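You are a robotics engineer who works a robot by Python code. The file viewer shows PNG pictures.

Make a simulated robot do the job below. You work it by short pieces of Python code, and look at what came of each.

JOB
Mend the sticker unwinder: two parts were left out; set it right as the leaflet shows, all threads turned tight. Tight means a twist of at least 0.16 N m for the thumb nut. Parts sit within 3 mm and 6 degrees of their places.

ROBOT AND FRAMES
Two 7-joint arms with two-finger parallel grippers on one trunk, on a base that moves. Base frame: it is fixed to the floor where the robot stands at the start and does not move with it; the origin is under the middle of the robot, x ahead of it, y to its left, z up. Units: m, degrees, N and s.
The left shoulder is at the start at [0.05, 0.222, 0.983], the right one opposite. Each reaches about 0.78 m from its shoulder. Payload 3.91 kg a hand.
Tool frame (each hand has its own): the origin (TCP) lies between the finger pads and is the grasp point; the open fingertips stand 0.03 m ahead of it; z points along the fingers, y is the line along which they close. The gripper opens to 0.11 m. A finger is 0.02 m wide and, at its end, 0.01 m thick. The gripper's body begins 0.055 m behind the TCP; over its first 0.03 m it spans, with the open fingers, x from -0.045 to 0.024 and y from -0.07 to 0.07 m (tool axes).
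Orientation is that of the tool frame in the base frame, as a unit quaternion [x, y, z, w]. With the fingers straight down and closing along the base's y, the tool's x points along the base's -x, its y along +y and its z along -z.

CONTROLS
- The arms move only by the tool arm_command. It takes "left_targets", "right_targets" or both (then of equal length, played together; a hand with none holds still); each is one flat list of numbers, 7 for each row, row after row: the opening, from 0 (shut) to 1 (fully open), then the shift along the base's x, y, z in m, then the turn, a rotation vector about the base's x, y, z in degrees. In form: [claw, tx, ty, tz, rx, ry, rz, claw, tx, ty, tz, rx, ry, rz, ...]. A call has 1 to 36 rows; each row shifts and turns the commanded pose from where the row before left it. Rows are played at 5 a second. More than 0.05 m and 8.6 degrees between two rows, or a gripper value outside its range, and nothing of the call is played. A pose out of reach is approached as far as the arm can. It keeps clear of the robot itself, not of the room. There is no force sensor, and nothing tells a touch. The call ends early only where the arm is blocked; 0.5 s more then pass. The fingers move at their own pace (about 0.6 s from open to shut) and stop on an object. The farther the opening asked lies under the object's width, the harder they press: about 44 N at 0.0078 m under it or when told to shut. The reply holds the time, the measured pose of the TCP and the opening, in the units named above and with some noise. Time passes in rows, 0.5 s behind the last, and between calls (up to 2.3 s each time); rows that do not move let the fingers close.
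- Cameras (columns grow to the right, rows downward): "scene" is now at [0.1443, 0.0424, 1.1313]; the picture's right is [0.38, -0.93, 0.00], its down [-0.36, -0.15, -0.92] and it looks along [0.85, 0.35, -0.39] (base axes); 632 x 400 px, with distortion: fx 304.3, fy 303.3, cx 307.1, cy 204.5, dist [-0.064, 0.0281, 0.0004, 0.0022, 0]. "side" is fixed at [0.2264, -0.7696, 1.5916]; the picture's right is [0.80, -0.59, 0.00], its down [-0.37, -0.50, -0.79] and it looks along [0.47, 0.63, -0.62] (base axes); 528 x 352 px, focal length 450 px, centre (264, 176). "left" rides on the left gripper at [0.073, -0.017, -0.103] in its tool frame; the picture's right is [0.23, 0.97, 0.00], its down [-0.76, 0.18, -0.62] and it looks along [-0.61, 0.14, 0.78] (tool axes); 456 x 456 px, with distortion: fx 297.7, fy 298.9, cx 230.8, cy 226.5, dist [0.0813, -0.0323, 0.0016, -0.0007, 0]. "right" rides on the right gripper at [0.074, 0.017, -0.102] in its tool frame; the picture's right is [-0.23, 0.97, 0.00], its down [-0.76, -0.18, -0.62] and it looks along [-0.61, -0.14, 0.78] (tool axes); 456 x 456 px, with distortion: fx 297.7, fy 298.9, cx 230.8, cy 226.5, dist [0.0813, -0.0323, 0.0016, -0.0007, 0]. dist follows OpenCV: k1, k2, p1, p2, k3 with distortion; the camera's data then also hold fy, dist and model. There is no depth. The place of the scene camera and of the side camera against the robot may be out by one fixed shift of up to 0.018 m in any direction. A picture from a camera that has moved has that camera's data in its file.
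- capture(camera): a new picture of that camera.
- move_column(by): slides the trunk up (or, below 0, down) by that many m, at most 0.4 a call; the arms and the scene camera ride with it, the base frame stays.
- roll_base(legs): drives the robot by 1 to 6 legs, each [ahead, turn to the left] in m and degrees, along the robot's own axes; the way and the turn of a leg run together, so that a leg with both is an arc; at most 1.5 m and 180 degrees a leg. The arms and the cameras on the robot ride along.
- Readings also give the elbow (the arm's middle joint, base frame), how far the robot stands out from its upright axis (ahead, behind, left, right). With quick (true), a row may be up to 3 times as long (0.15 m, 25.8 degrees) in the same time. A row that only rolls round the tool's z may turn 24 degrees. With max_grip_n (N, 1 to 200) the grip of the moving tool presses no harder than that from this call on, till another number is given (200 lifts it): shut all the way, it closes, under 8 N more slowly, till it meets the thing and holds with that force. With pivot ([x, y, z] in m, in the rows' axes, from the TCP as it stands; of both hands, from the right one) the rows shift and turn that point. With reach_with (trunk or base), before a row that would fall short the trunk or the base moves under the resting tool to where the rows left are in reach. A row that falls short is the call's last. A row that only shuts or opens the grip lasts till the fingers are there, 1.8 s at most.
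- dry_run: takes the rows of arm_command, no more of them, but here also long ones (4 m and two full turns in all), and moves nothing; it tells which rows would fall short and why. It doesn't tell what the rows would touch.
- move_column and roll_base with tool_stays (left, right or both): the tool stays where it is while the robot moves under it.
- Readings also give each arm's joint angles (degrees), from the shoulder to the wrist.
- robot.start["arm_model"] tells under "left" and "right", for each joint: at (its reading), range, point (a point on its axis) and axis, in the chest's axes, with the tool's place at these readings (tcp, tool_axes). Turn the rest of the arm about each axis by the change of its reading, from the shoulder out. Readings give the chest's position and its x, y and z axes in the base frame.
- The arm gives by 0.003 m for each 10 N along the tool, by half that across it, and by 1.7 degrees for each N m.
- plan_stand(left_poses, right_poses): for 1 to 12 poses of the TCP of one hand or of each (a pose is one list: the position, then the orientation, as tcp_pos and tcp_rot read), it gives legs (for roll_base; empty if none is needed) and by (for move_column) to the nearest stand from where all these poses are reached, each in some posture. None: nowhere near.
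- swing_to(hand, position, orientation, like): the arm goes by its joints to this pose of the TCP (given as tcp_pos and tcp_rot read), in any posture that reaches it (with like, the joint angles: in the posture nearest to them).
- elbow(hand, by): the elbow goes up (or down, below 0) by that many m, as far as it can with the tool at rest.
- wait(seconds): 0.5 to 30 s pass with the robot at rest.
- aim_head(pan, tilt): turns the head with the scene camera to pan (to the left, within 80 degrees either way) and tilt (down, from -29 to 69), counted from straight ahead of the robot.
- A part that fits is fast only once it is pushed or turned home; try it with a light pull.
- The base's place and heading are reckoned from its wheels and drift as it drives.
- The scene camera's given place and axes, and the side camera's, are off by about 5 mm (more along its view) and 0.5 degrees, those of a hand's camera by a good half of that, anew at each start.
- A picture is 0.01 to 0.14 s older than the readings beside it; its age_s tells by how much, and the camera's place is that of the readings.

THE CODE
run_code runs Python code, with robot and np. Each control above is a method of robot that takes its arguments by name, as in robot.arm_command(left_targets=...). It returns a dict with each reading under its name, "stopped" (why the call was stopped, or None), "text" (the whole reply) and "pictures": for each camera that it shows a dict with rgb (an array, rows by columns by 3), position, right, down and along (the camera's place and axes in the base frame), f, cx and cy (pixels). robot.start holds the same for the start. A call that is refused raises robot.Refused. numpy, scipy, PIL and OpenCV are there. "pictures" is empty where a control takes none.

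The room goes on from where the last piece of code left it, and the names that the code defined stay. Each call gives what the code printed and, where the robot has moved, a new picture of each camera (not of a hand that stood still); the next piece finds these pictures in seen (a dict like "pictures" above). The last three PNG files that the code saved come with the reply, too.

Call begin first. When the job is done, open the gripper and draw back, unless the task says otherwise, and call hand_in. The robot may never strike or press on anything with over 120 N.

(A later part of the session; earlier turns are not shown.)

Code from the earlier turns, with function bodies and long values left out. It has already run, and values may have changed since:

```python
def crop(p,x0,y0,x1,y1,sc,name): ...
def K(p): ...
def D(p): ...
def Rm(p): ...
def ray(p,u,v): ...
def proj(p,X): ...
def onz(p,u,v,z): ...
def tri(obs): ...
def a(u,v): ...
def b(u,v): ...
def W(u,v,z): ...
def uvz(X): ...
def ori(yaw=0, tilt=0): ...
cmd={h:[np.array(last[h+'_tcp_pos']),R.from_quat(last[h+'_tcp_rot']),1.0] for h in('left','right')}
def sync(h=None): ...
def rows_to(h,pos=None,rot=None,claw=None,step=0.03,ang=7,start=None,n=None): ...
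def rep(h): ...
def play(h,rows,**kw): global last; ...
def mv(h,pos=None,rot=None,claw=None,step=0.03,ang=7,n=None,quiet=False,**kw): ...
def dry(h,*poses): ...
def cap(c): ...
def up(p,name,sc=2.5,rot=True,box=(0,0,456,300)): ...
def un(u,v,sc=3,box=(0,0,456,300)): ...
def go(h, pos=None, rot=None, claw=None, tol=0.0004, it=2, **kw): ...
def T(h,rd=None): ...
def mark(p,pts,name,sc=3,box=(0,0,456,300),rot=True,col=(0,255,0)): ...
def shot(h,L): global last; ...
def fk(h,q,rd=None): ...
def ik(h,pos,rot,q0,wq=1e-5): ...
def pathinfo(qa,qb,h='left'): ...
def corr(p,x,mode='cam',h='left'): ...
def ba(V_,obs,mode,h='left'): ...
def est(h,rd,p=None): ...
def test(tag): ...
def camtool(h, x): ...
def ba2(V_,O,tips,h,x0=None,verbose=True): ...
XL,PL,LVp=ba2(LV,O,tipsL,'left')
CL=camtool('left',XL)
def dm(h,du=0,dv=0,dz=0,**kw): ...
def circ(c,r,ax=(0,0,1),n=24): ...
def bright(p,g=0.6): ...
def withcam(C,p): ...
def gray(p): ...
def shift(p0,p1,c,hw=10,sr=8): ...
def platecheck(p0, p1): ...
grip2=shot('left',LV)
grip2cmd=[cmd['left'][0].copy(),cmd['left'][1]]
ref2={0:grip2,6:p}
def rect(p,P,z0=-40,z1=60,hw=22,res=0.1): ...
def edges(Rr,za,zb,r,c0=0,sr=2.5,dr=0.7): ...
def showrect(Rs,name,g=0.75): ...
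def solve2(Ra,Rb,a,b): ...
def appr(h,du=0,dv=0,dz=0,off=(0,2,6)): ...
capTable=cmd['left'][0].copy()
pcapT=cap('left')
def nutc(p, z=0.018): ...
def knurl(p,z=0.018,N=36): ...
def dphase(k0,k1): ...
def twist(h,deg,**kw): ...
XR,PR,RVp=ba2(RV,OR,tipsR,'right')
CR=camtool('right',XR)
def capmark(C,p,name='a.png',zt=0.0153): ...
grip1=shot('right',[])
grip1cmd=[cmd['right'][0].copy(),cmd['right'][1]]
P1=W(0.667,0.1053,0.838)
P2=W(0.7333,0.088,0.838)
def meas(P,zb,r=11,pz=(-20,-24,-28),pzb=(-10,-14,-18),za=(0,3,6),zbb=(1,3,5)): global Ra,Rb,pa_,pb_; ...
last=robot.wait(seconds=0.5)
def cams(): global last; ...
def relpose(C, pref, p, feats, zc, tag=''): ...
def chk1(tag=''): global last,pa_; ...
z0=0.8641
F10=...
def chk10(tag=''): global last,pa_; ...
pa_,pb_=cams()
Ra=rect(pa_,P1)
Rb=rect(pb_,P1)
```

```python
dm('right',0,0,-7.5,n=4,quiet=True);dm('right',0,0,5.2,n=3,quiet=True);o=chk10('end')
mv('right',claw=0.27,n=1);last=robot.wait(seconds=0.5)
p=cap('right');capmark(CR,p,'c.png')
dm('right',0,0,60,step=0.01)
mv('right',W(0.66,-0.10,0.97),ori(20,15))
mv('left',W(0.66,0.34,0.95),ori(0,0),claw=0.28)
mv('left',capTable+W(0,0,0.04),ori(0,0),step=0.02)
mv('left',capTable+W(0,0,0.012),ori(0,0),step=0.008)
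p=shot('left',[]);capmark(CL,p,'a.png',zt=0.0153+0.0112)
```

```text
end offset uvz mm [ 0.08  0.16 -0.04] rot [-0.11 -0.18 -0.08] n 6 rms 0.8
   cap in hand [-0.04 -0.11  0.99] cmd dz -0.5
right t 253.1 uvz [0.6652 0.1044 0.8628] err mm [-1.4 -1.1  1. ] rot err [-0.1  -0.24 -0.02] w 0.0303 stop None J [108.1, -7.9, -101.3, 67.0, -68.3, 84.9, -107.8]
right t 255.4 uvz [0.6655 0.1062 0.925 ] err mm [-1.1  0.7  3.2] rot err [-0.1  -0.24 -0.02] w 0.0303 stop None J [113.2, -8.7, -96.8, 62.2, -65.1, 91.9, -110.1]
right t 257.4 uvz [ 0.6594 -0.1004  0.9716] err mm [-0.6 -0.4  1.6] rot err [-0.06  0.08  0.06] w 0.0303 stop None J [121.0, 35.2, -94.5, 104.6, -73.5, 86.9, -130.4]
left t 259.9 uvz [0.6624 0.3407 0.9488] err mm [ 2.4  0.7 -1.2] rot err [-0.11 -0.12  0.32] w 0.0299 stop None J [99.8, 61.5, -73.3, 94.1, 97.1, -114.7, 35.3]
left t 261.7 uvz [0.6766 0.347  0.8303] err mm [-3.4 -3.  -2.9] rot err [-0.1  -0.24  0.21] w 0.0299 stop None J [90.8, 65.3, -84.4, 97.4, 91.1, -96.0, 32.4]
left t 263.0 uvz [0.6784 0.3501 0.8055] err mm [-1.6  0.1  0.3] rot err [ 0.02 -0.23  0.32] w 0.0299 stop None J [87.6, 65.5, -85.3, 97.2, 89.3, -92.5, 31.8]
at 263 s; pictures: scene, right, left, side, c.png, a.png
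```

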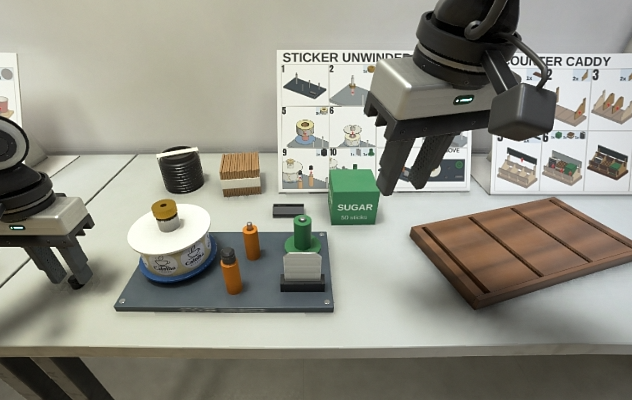

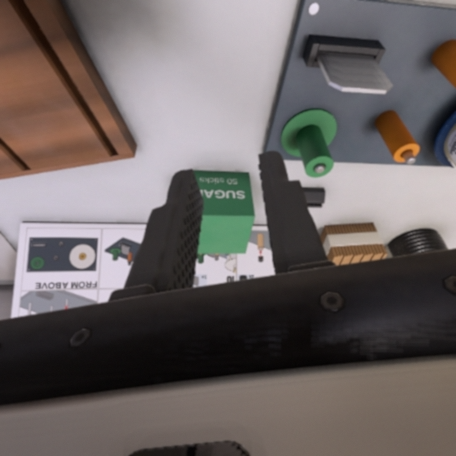

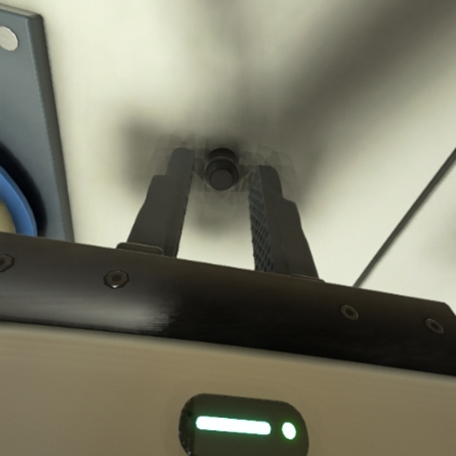

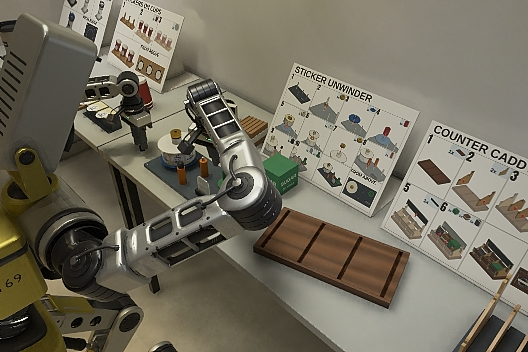

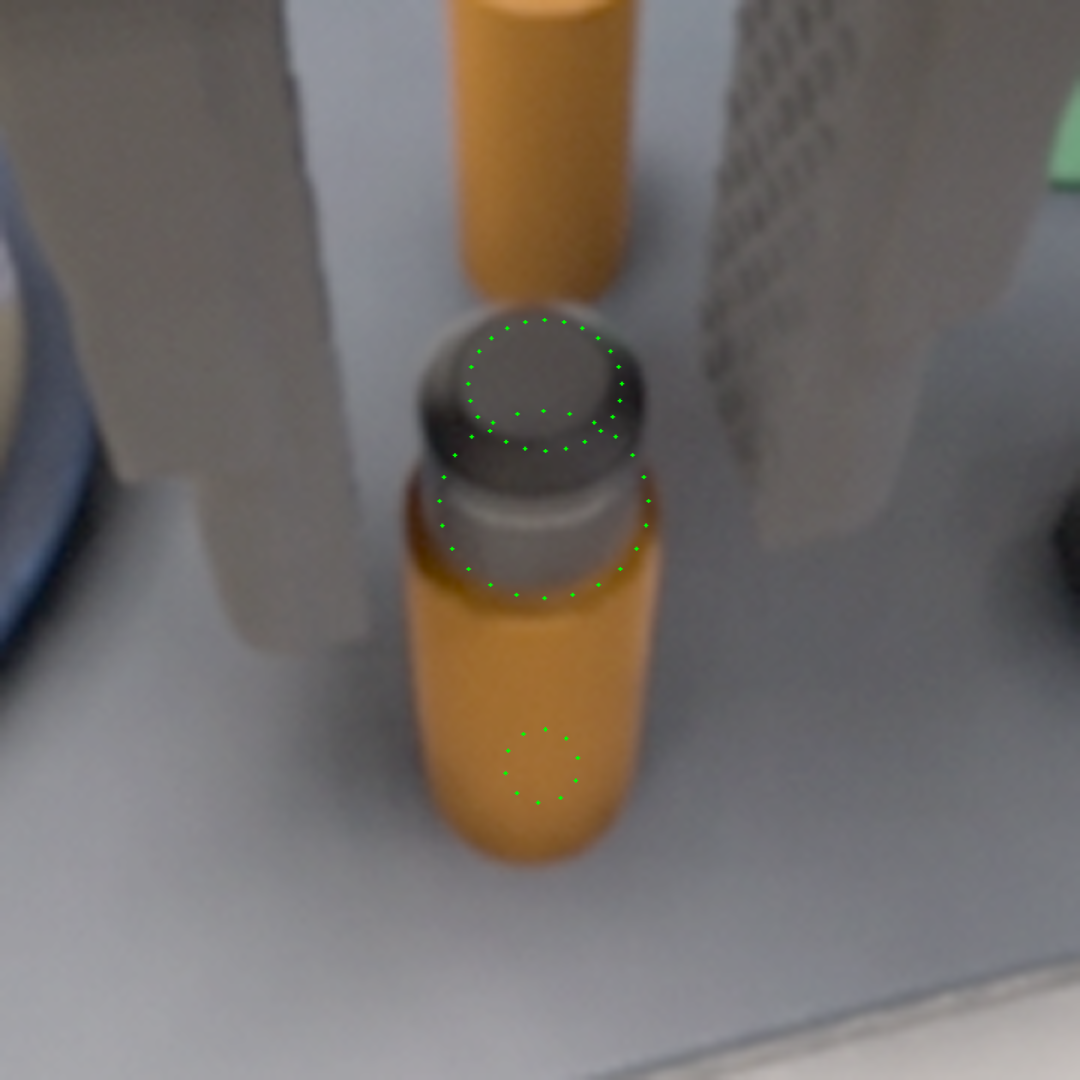

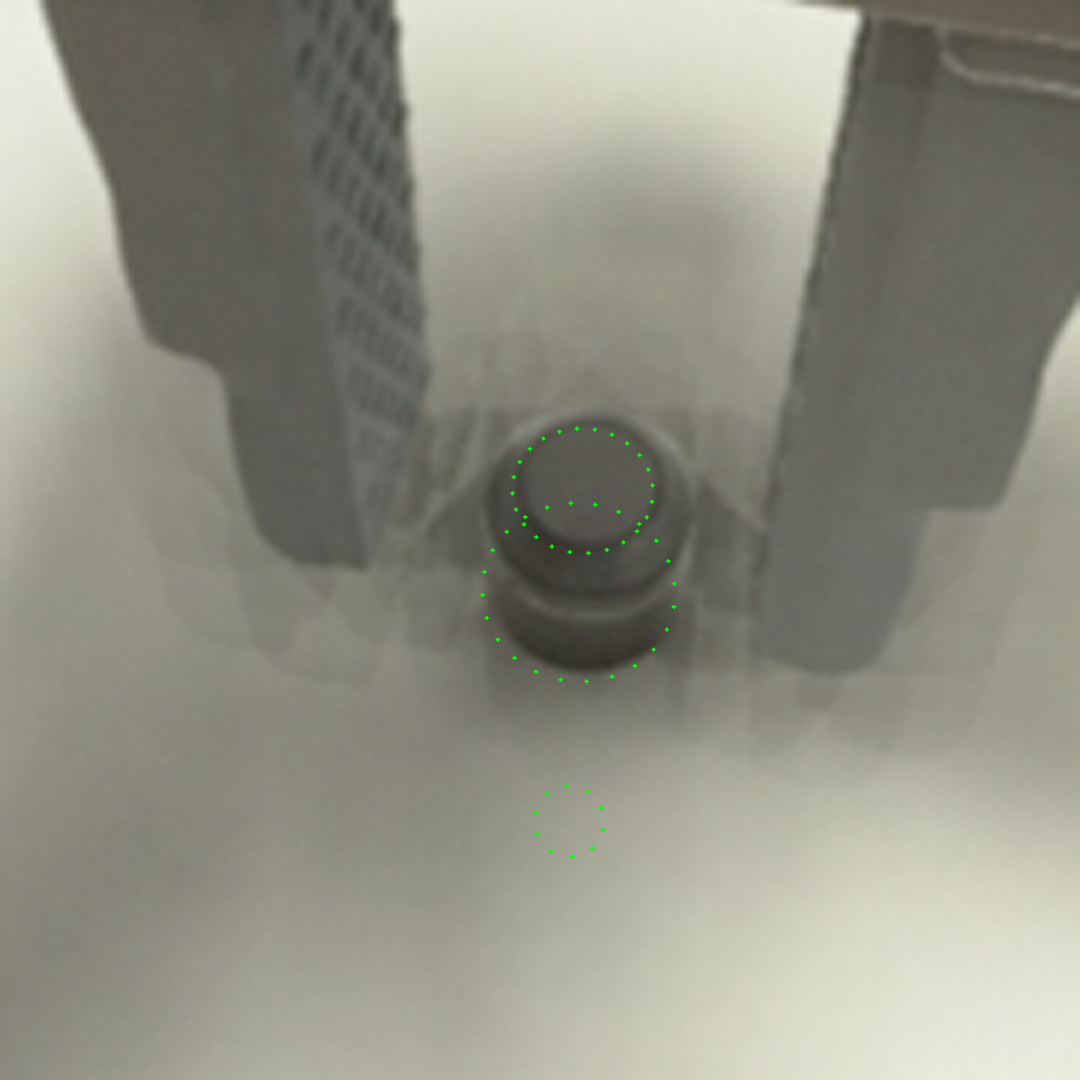

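```python
dm('left',0.7,-0.4,-11,step=0.004,claw=0.24)
p=shot('left',[]);print('cap vs release',shift(pcapT,p,(222,180),20))
capmark(CL,p,'a.png')
```

```text
left t 264.5 uvz [0.6796 0.35   0.7939] err mm [-1.1  0.4 -0.3] rot err [ 0.13 -0.22  0.45] w 0.0259 stop None J [86.4, 65.3, -85.6, 96.8, 88.6, -91.0, 31.6]
cap vs release [-1.28 -1.2   0.9 ]
at 265 s; pictures: scene, left, side, a.png
```

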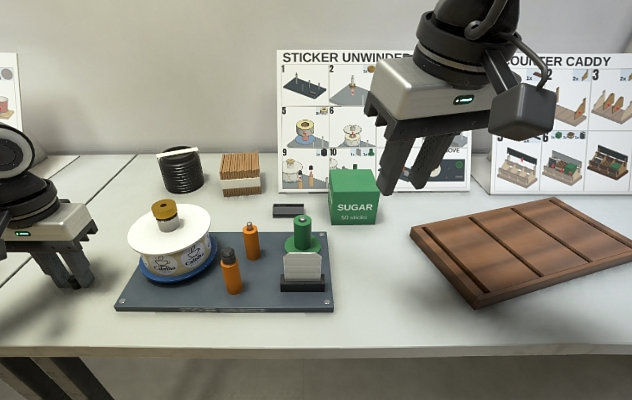

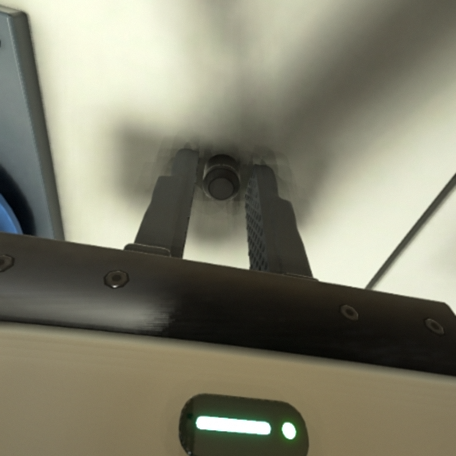

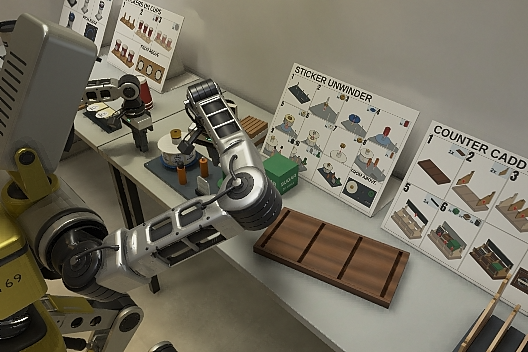

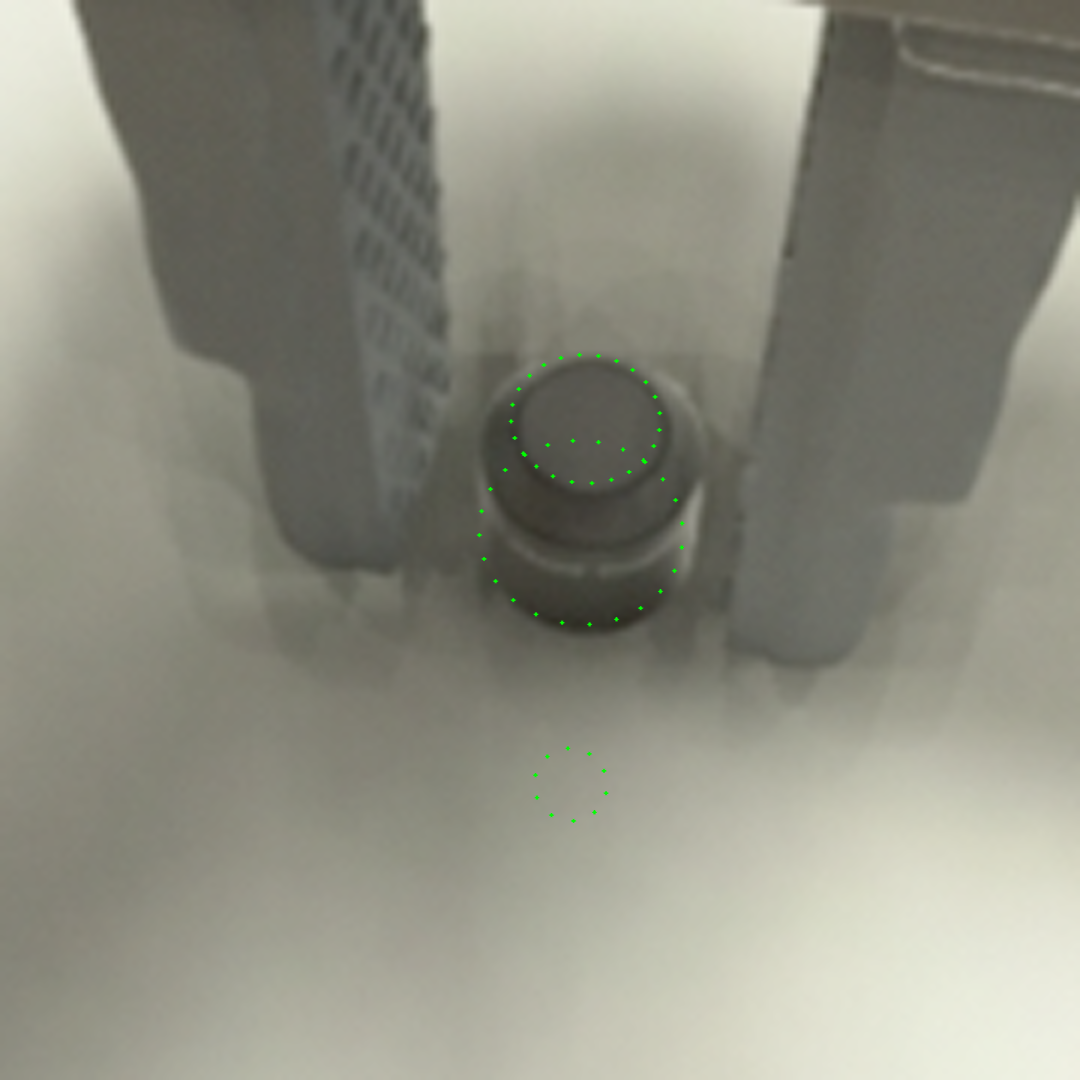

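```python
mv('left',claw=0.0,n=1,max_grip_n=30);last=robot.wait(seconds=0.5);rep('left')
dm('left',0,0,20,step=0.008)
mv('left',W(0.68,0.345,0.95),ori(0,0),step=0.02)
mv('right',W(0.637,-0.052,0.958),ori(55,42),claw=0.6)
mv('left',grip2cmd[0]+W(0,0,0.09),grip2cmd[1])
mv('left',grip2cmd[0]+W(0,0,0.04),grip2cmd[1],step=0.015)
mv('left',grip2cmd[0]+W(0,0,0.019),grip2cmd[1],step=0.006)
def cams():
    global last
    last=robot.wait(seconds=0.5)
    return corr(cap('left'),XL,'cam'),corr(cap('right'),XR,'cam','right')
pa_,pb_=cams();Ra=rect(pa_,P2);Rb=rect(pb_,P2);showrect([Ra,Rb,rect(cap('scene'),P2)],'a.png',0.6)
print('cap in hand vs first grip',shift(ref2[10],pa_,(222,183),12))
up(bright(ref2[10],0.8),'b.png',2,rot=False)
```

```text
left t 265.5 uvz [0.6796 0.35   0.7937] err mm [-1.1  0.4 -0.5] rot err [ 0.13 -0.22  0.45] w 0.0171 stop None J [86.3, 65.4, -85.6, 96.8, 88.5, -91.0, 31.6]
left t 266.0 uvz [0.6796 0.35   0.7937] err mm [-1.1  0.4 -0.5] rot err [ 0.13 -0.22  0.45] w 0.0171 stop None J [86.3, 65.4, -85.6, 96.8, 88.5, -91.0, 31.6]
left t 267.1 uvz [0.6788 0.3485 0.8147] err mm [-1.9 -1.1  0.5] rot err [ 0.02 -0.23  0.45] w 0.0171 stop None J [88.2, 65.3, -84.2, 97.0, 89.7, -94.0, 32.0]
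left t 268.9 uvz [0.6784 0.3449 0.9507] err mm [-1.6 -0.1  0.7] rot err [ 0.02 -0.23  0.45] w 0.0171 stop None J [105.4, 59.7, -81.2, 89.0, 97.9, -111.8, 31.8]
right t 270.7 uvz [ 0.6366 -0.0529  0.959 ] err mm [-0.4 -0.9  1. ] rot err [-0.34 -0.17 -0.13] w 0.0657 stop None J [110.5, 47.6, -87.6, 123.2, -86.2, 58.5, -153.8]
left t 273.0 uvz [0.7331 0.0881 0.9509] err mm [-1.1 -1.  -3.6] rot err [ 0.13 -0.22  0.45] w 0.0171 stop None J [106.8, 20.2, -86.0, 72.7, 102.3, -103.7, 54.9]
left t 274.3 uvz [0.7344 0.0874 0.9032] err mm [ 0.2 -1.7 -1.3] rot err [ 0.02 -0.23  0.45] w 0.0171 stop None J [102.9, 21.8, -88.7, 76.6, 100.2, -98.4, 56.0]
left t 275.5 uvz [0.7345 0.088  0.8832] err mm [ 0.3 -1.1 -0.3] rot err [ 0.02 -0.23  0.45] w 0.0171 stop None J [100.9, 22.2, -89.3, 78.2, 98.8, -96.5, 56.8]
cap in hand vs first grip [ 0.16 -0.93  0.98]
at 276 s; pictures: scene, right, left, side, a.png, b.png
```

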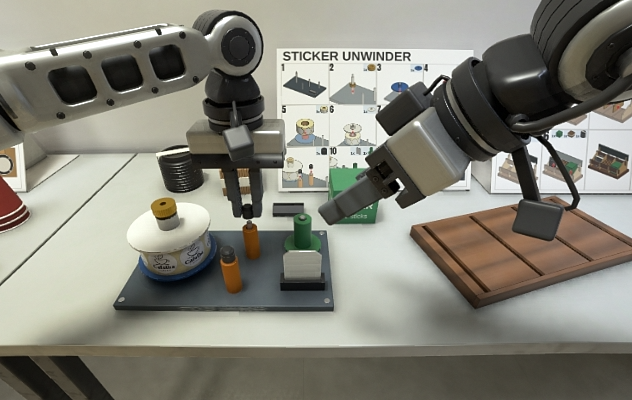

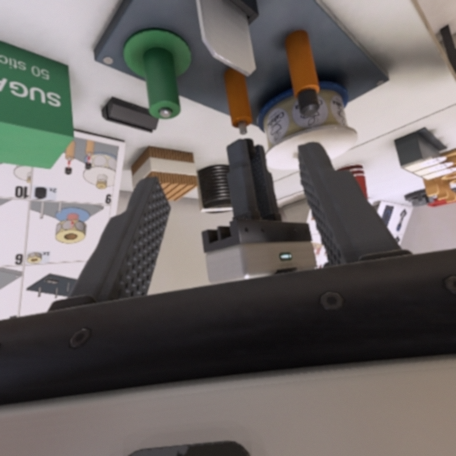

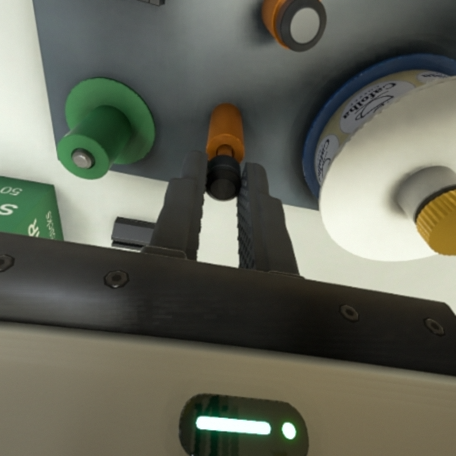

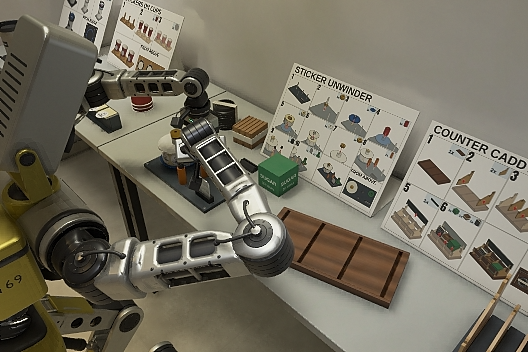

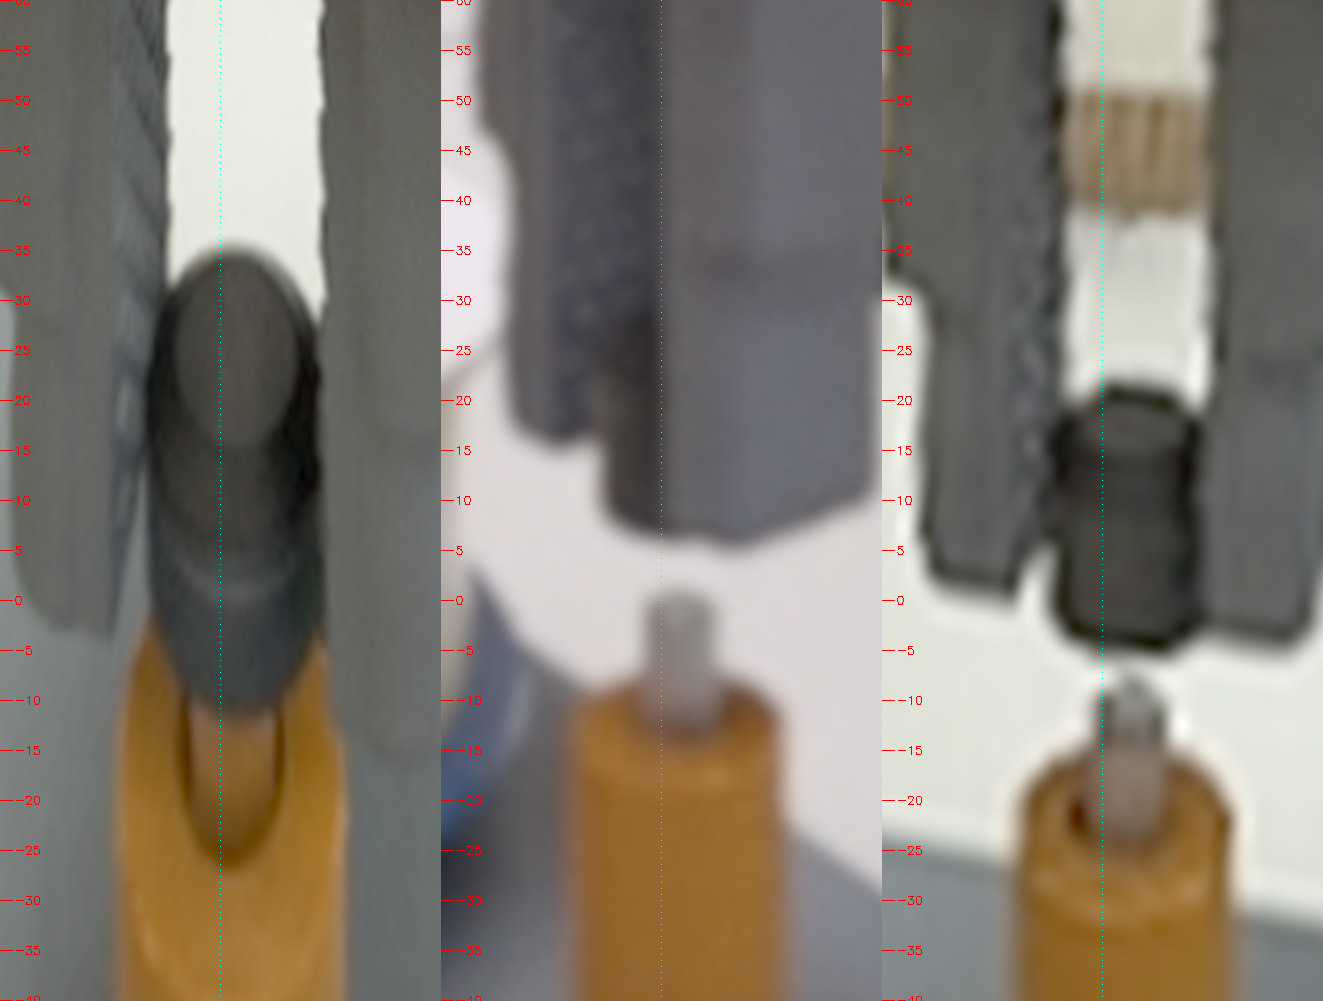

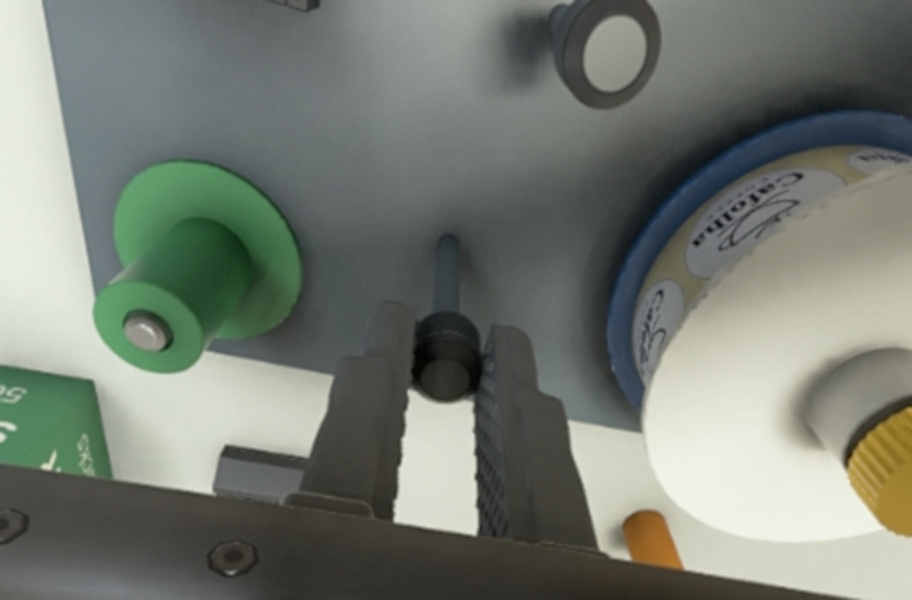

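```python
zt2=0.8741
F2=[(73,165,12,zt2-0.828),(308,28,20,zt2-0.846),(372,104,16,zt2-0.805),(329,158,12,zt2-0.805),(46,191,10,zt2-0.84),(114,226,8,zt2-0.765),(44,233,10,zt2-0.80)]
F2=F2[:6]
for k in (6,8,12,14): relpose(CL,ref2[10],ref2[k],F2,0.033,k)
o=relpose(CL,ref2[10],pa_,F2,0.033,'now');print(uvz(Ra['e']),uvz(Rb['e']),solve2(Ra,Rb,-0.25,-1.3))
def chk2(tag=''):
    global last,pa_,pb_,Ra,Rb
    pa_,pb_=cams();o=relpose(CL,ref2[10],pa_,F2,0.033,tag);print('   cap in hand',shift(ref2[10],pa_,(222,183),12))
    Ra=rect(pa_,P2);Rb=rect(pb_,P2);showrect([Ra,Rb,rect(cap('scene'),P2)],'a.png',0.6);return o
dm('left',-0.9,0.4,-5.5,n=3);o=chk2()
```

```text
6 offset uvz mm [-0.55 -0.59 -4.58] rot [ 0.26  0.19 -0.12] n 6 rms 3.1
8 offset uvz mm [-0.79 -0.28 -2.37] rot [ 0.23  0.15 -0.03] n 6 rms 2.3
12 offset uvz mm [0.   0.01 1.82] rot [-0.09 -0.05  0.04] n 6 rms 1.0
14 offset uvz mm [-0.05  0.19  3.8 ] rot [-0.12 -0.16  0.06] n 6 rms 2.6
now offset uvz mm [-0.34 -0.76  8.1 ] rot [-0.19 -0.35  0.2 ] n 6 rms 5.9
[ 0.1983 -0.9801  0.    ] [ 0.7884 -0.6152  0.    ] [-1.7217 -0.0933]
left t 276.9 uvz [0.7328 0.088  0.8785] err mm [-0.5 -1.4  0.5] rot err [ 0.02 -0.23  0.45] w 0.0171 stop None J [100.4, 22.6, -89.5, 78.9, 98.5, -96.2, 57.0]
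 offset uvz mm [-1.27  0.24  4.47] rot [-0.02 -0.13  0.1 ] n 6 rms 2.6
   cap in hand [ 0.13 -0.88  0.98]
at 277 s; pictures: scene, left, side, a.png
```

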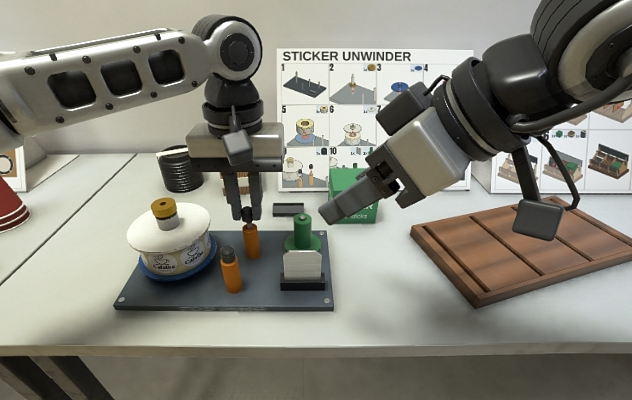

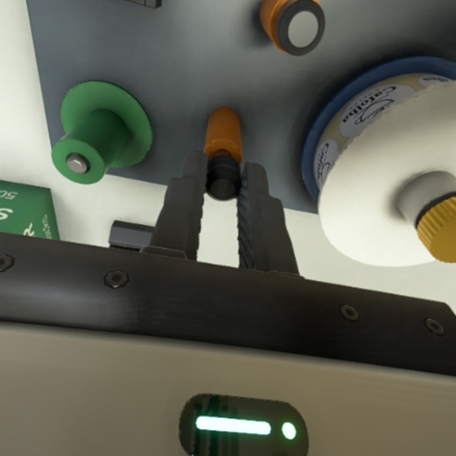

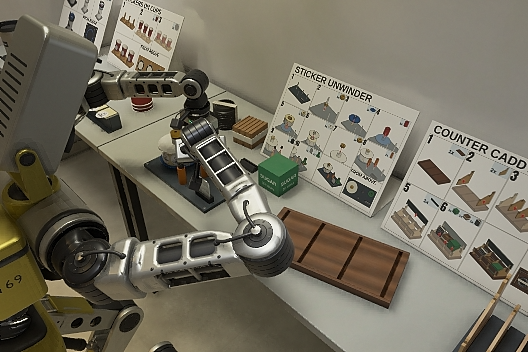

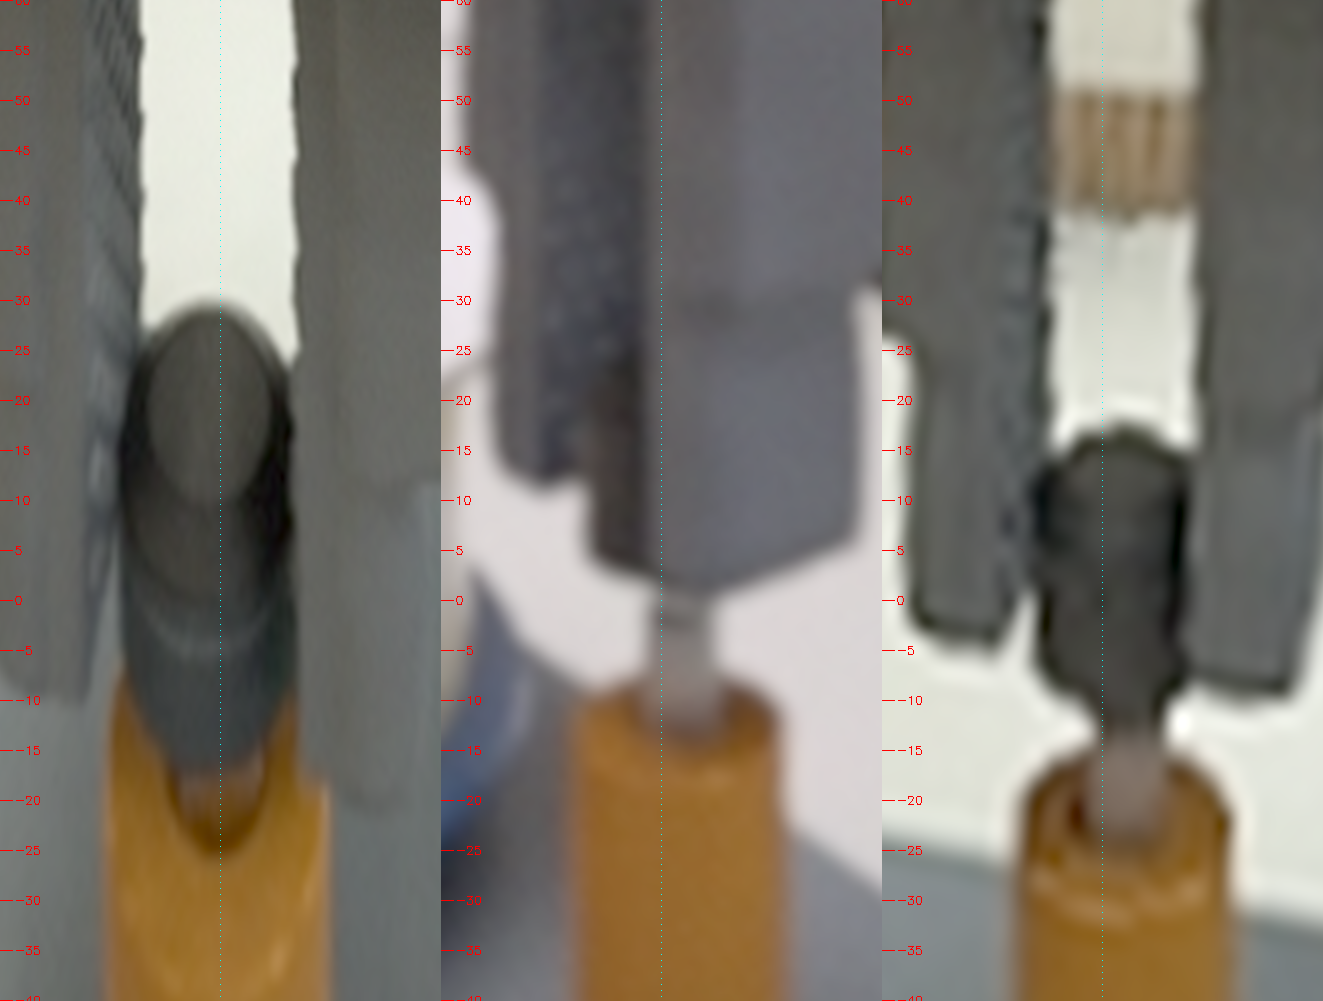

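```python
dm('left',0.45,-0.7,-3,n=3);o=chk2()
```

```text
left t 278.3 uvz [0.7318 0.0866 0.875 ] err mm [-2.  -2.1 -0. ] rot err [ 0.13 -0.22  0.45] w 0.0171 stop None J [100.1, 22.6, -89.6, 79.0, 98.2, -95.9, 57.1]
 offset uvz mm [-1.28 -0.87  1.4 ] rot [ 0.07 -0.02  0.02] n 6 rms 1.6
   cap in hand [ 0.14 -0.9   0.99]
at 279 s; pictures: scene, left, side, a.png
```

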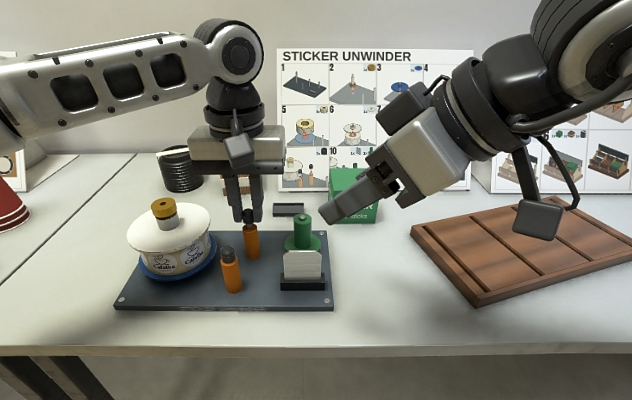

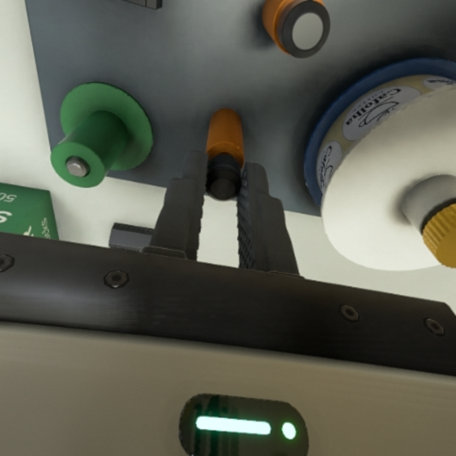

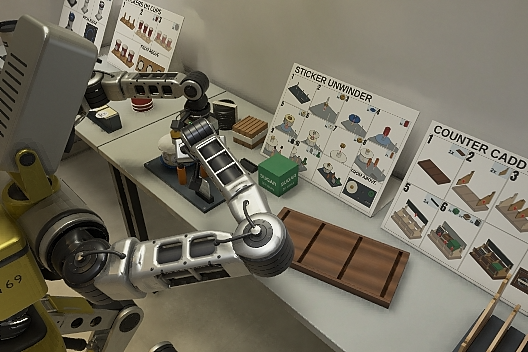

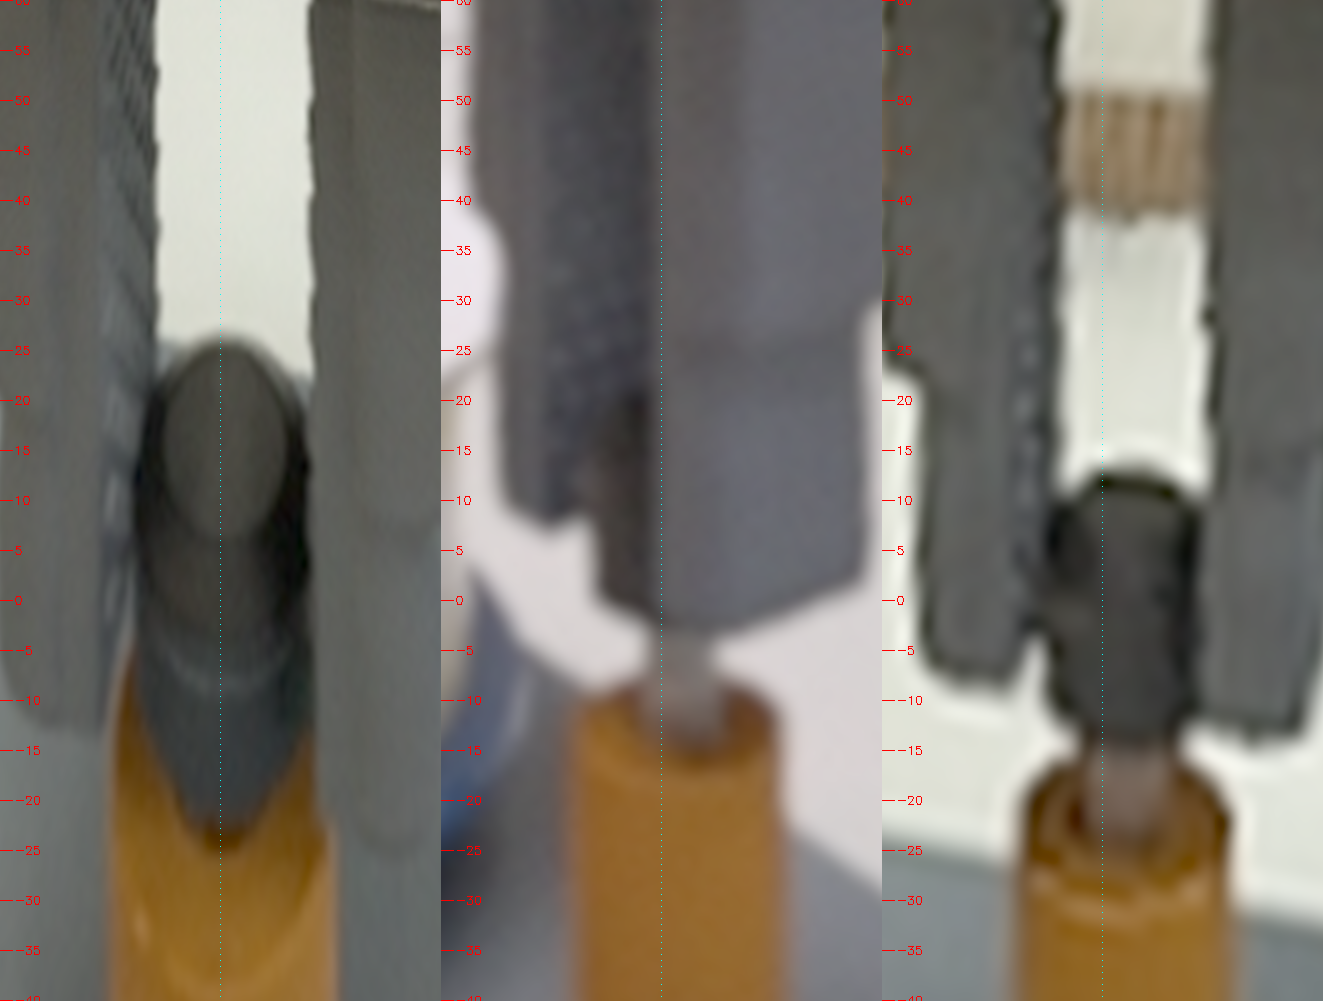

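```python
dm('left',0.3,0.15,-2.5,n=3);o=chk2()
dm('left',0,0,-2.5,n=3);o=chk2()
```

```text
left t 279.8 uvz [0.7347 0.088  0.8731] err mm [ 0.6 -0.9  0.6] rot err [ 0.13 -0.22  0.45] w 0.0171 stop None J [99.8, 22.7, -89.6, 78.9, 98.0, -95.6, 56.9]
 offset uvz mm [-0.33  0.07 -0.66] rot [0.08 0.06 0.03] n 6 rms 0.5
   cap in hand [ 0.13 -0.93  0.99]
left t 281.1 uvz [0.7334 0.0878 0.8696] err mm [-0.7 -1.1 -0.4] rot err [ 0.13 -0.22  0.45] w 0.0171 stop None J [99.5, 22.6, -89.7, 79.0, 97.7, -95.3, 57.0]
 offset uvz mm [-0.38 -0.54 -3.58] rot [ 0.25  0.19 -0.06] n 6 rms 2.6
   cap in hand [ 0.1  -0.81  0.98]
at 282 s; pictures: scene, left, side, a.png
```

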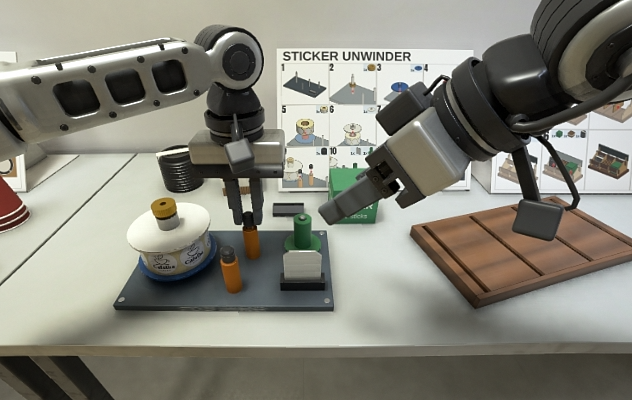

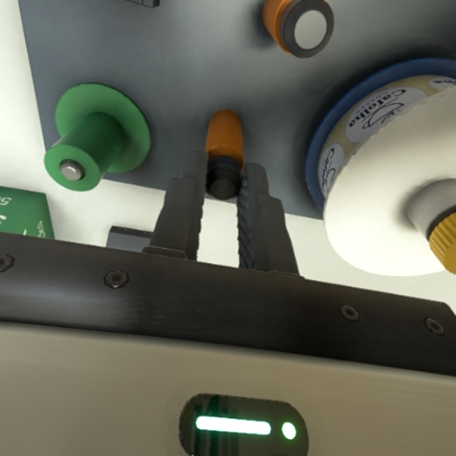

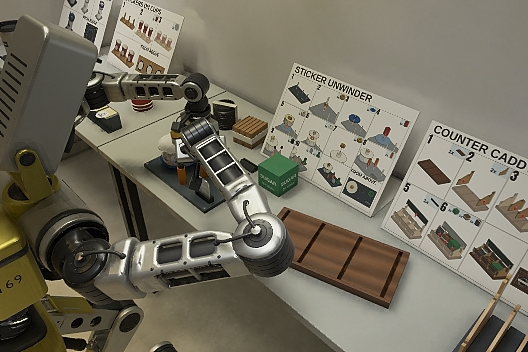

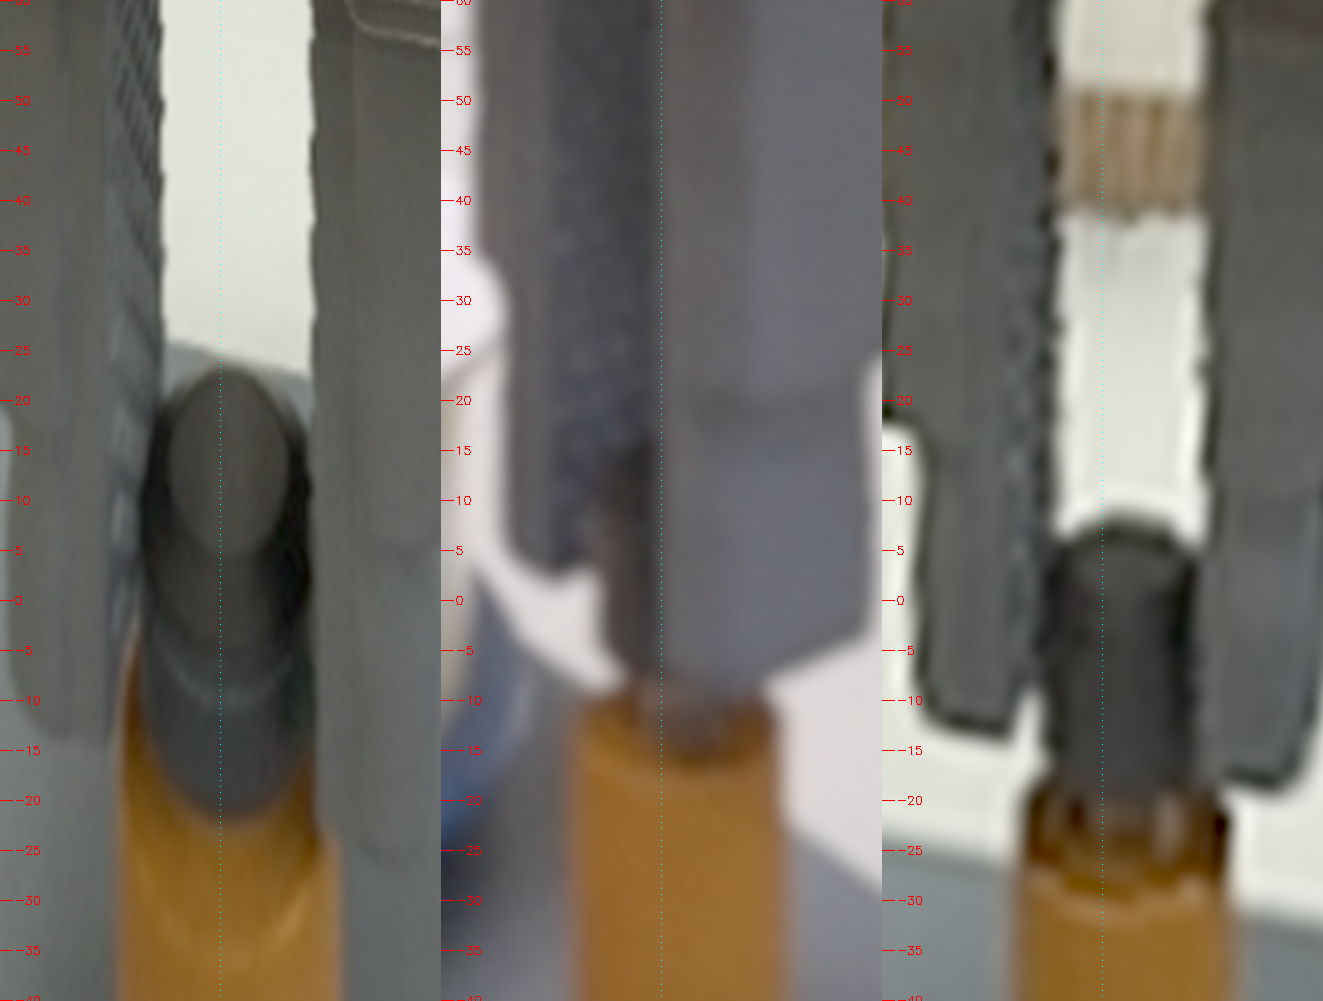

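```python
z20=0.8633
F20=[(66,178,12,z20-0.828),(311,35,20,z20-0.846),(380,114,16,z20-0.805),(333,170,12,z20-0.805),(39,200,9,z20-0.84),(108,234,7,z20-0.765)]
def chk20(tag=''):
    global last,pa_
    last=robot.wait(seconds=0.5);pa_=cap('left');o=relpose(CL,grip2,pa_,F20,0.033,tag);print('   cap in hand',shift(grip2,pa_,(222,183),12),'cmd dz',round((cmd['left'][0][2]-grip2cmd[0][2])*1000,1));return o
for i in range(6):
    dm('left',0,0,-2,n=2,quiet=True);o=chk20(i)
dm('left',0,0,6.5,n=3,quiet=True);o=chk20('0')
dm('left',0,0,1,n=2,quiet=True);o=chk20('+1')
dm('left',0,0,0.8,n=2,quiet=True);o=chk20('+1.8')
pa_,pb_=cams();Ra=rect(pa_,P2);Rb=rect(pb_,P2);showrect([Ra,Rb,rect(cap('scene'),P2)],'a.png',0.6)
```

```text
0 offset uvz mm [0.6  0.29 4.94] rot [-0.2  -0.21  0.19] n 6 rms 3.8
   cap in hand [ 0.18 -0.88  0.98] cmd dz 3.5
1 offset uvz mm [0.59 0.23 2.78] rot [-0.1  -0.14  0.13] n 6 rms 2.3
   cap in hand [ 0.18 -0.86  0.98] cmd dz 1.5
2 offset uvz mm [0.64 0.02 0.37] rot [-0.   -0.    0.08] n 6 rms 0.9
   cap in hand [ 0.19 -0.86  0.98] cmd dz -0.5
3 offset uvz mm [ 0.64 -0.02 -0.44] rot [0.02 0.01 0.07] n 6 rms 1.0
   cap in hand [ 0.19 -0.83  0.98] cmd dz -2.5
4 offset uvz mm [ 0.98 -0.45 -0.83] rot [0.04 0.06 0.05] n 6 rms 0.7
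   cap in hand [ 0.21 -0.83  0.98] cmd dz -4.5
5 offset uvz mm [ 0.92 -0.4  -0.9 ] rot [ 0.1  -0.07  0.01] n 6 rms 0.7
   cap in hand [ 0.18 -0.87  0.98] cmd dz -6.5
0 offset uvz mm [ 0.85 -0.11  2.23] rot [-0.07 -0.12  0.13] n 6 rms 2.3
   cap in hand [ 0.15 -0.88  0.98] cmd dz 0.0
+1 offset uvz mm [ 0.8  -0.16  2.19] rot [-0.1  -0.09  0.12] n 6 rms 1.9
   cap in hand [ 0.18 -0.86  0.98] cmd dz 1.0
+1.8 offset uvz mm [ 0.83 -0.07  3.09] rot [-0.1  -0.19  0.15] n 6 rms 2.8
   cap in hand [ 0.2  -0.85  0.98] cmd dz 1.8
at 292 s; pictures: scene, left, side, a.png
```

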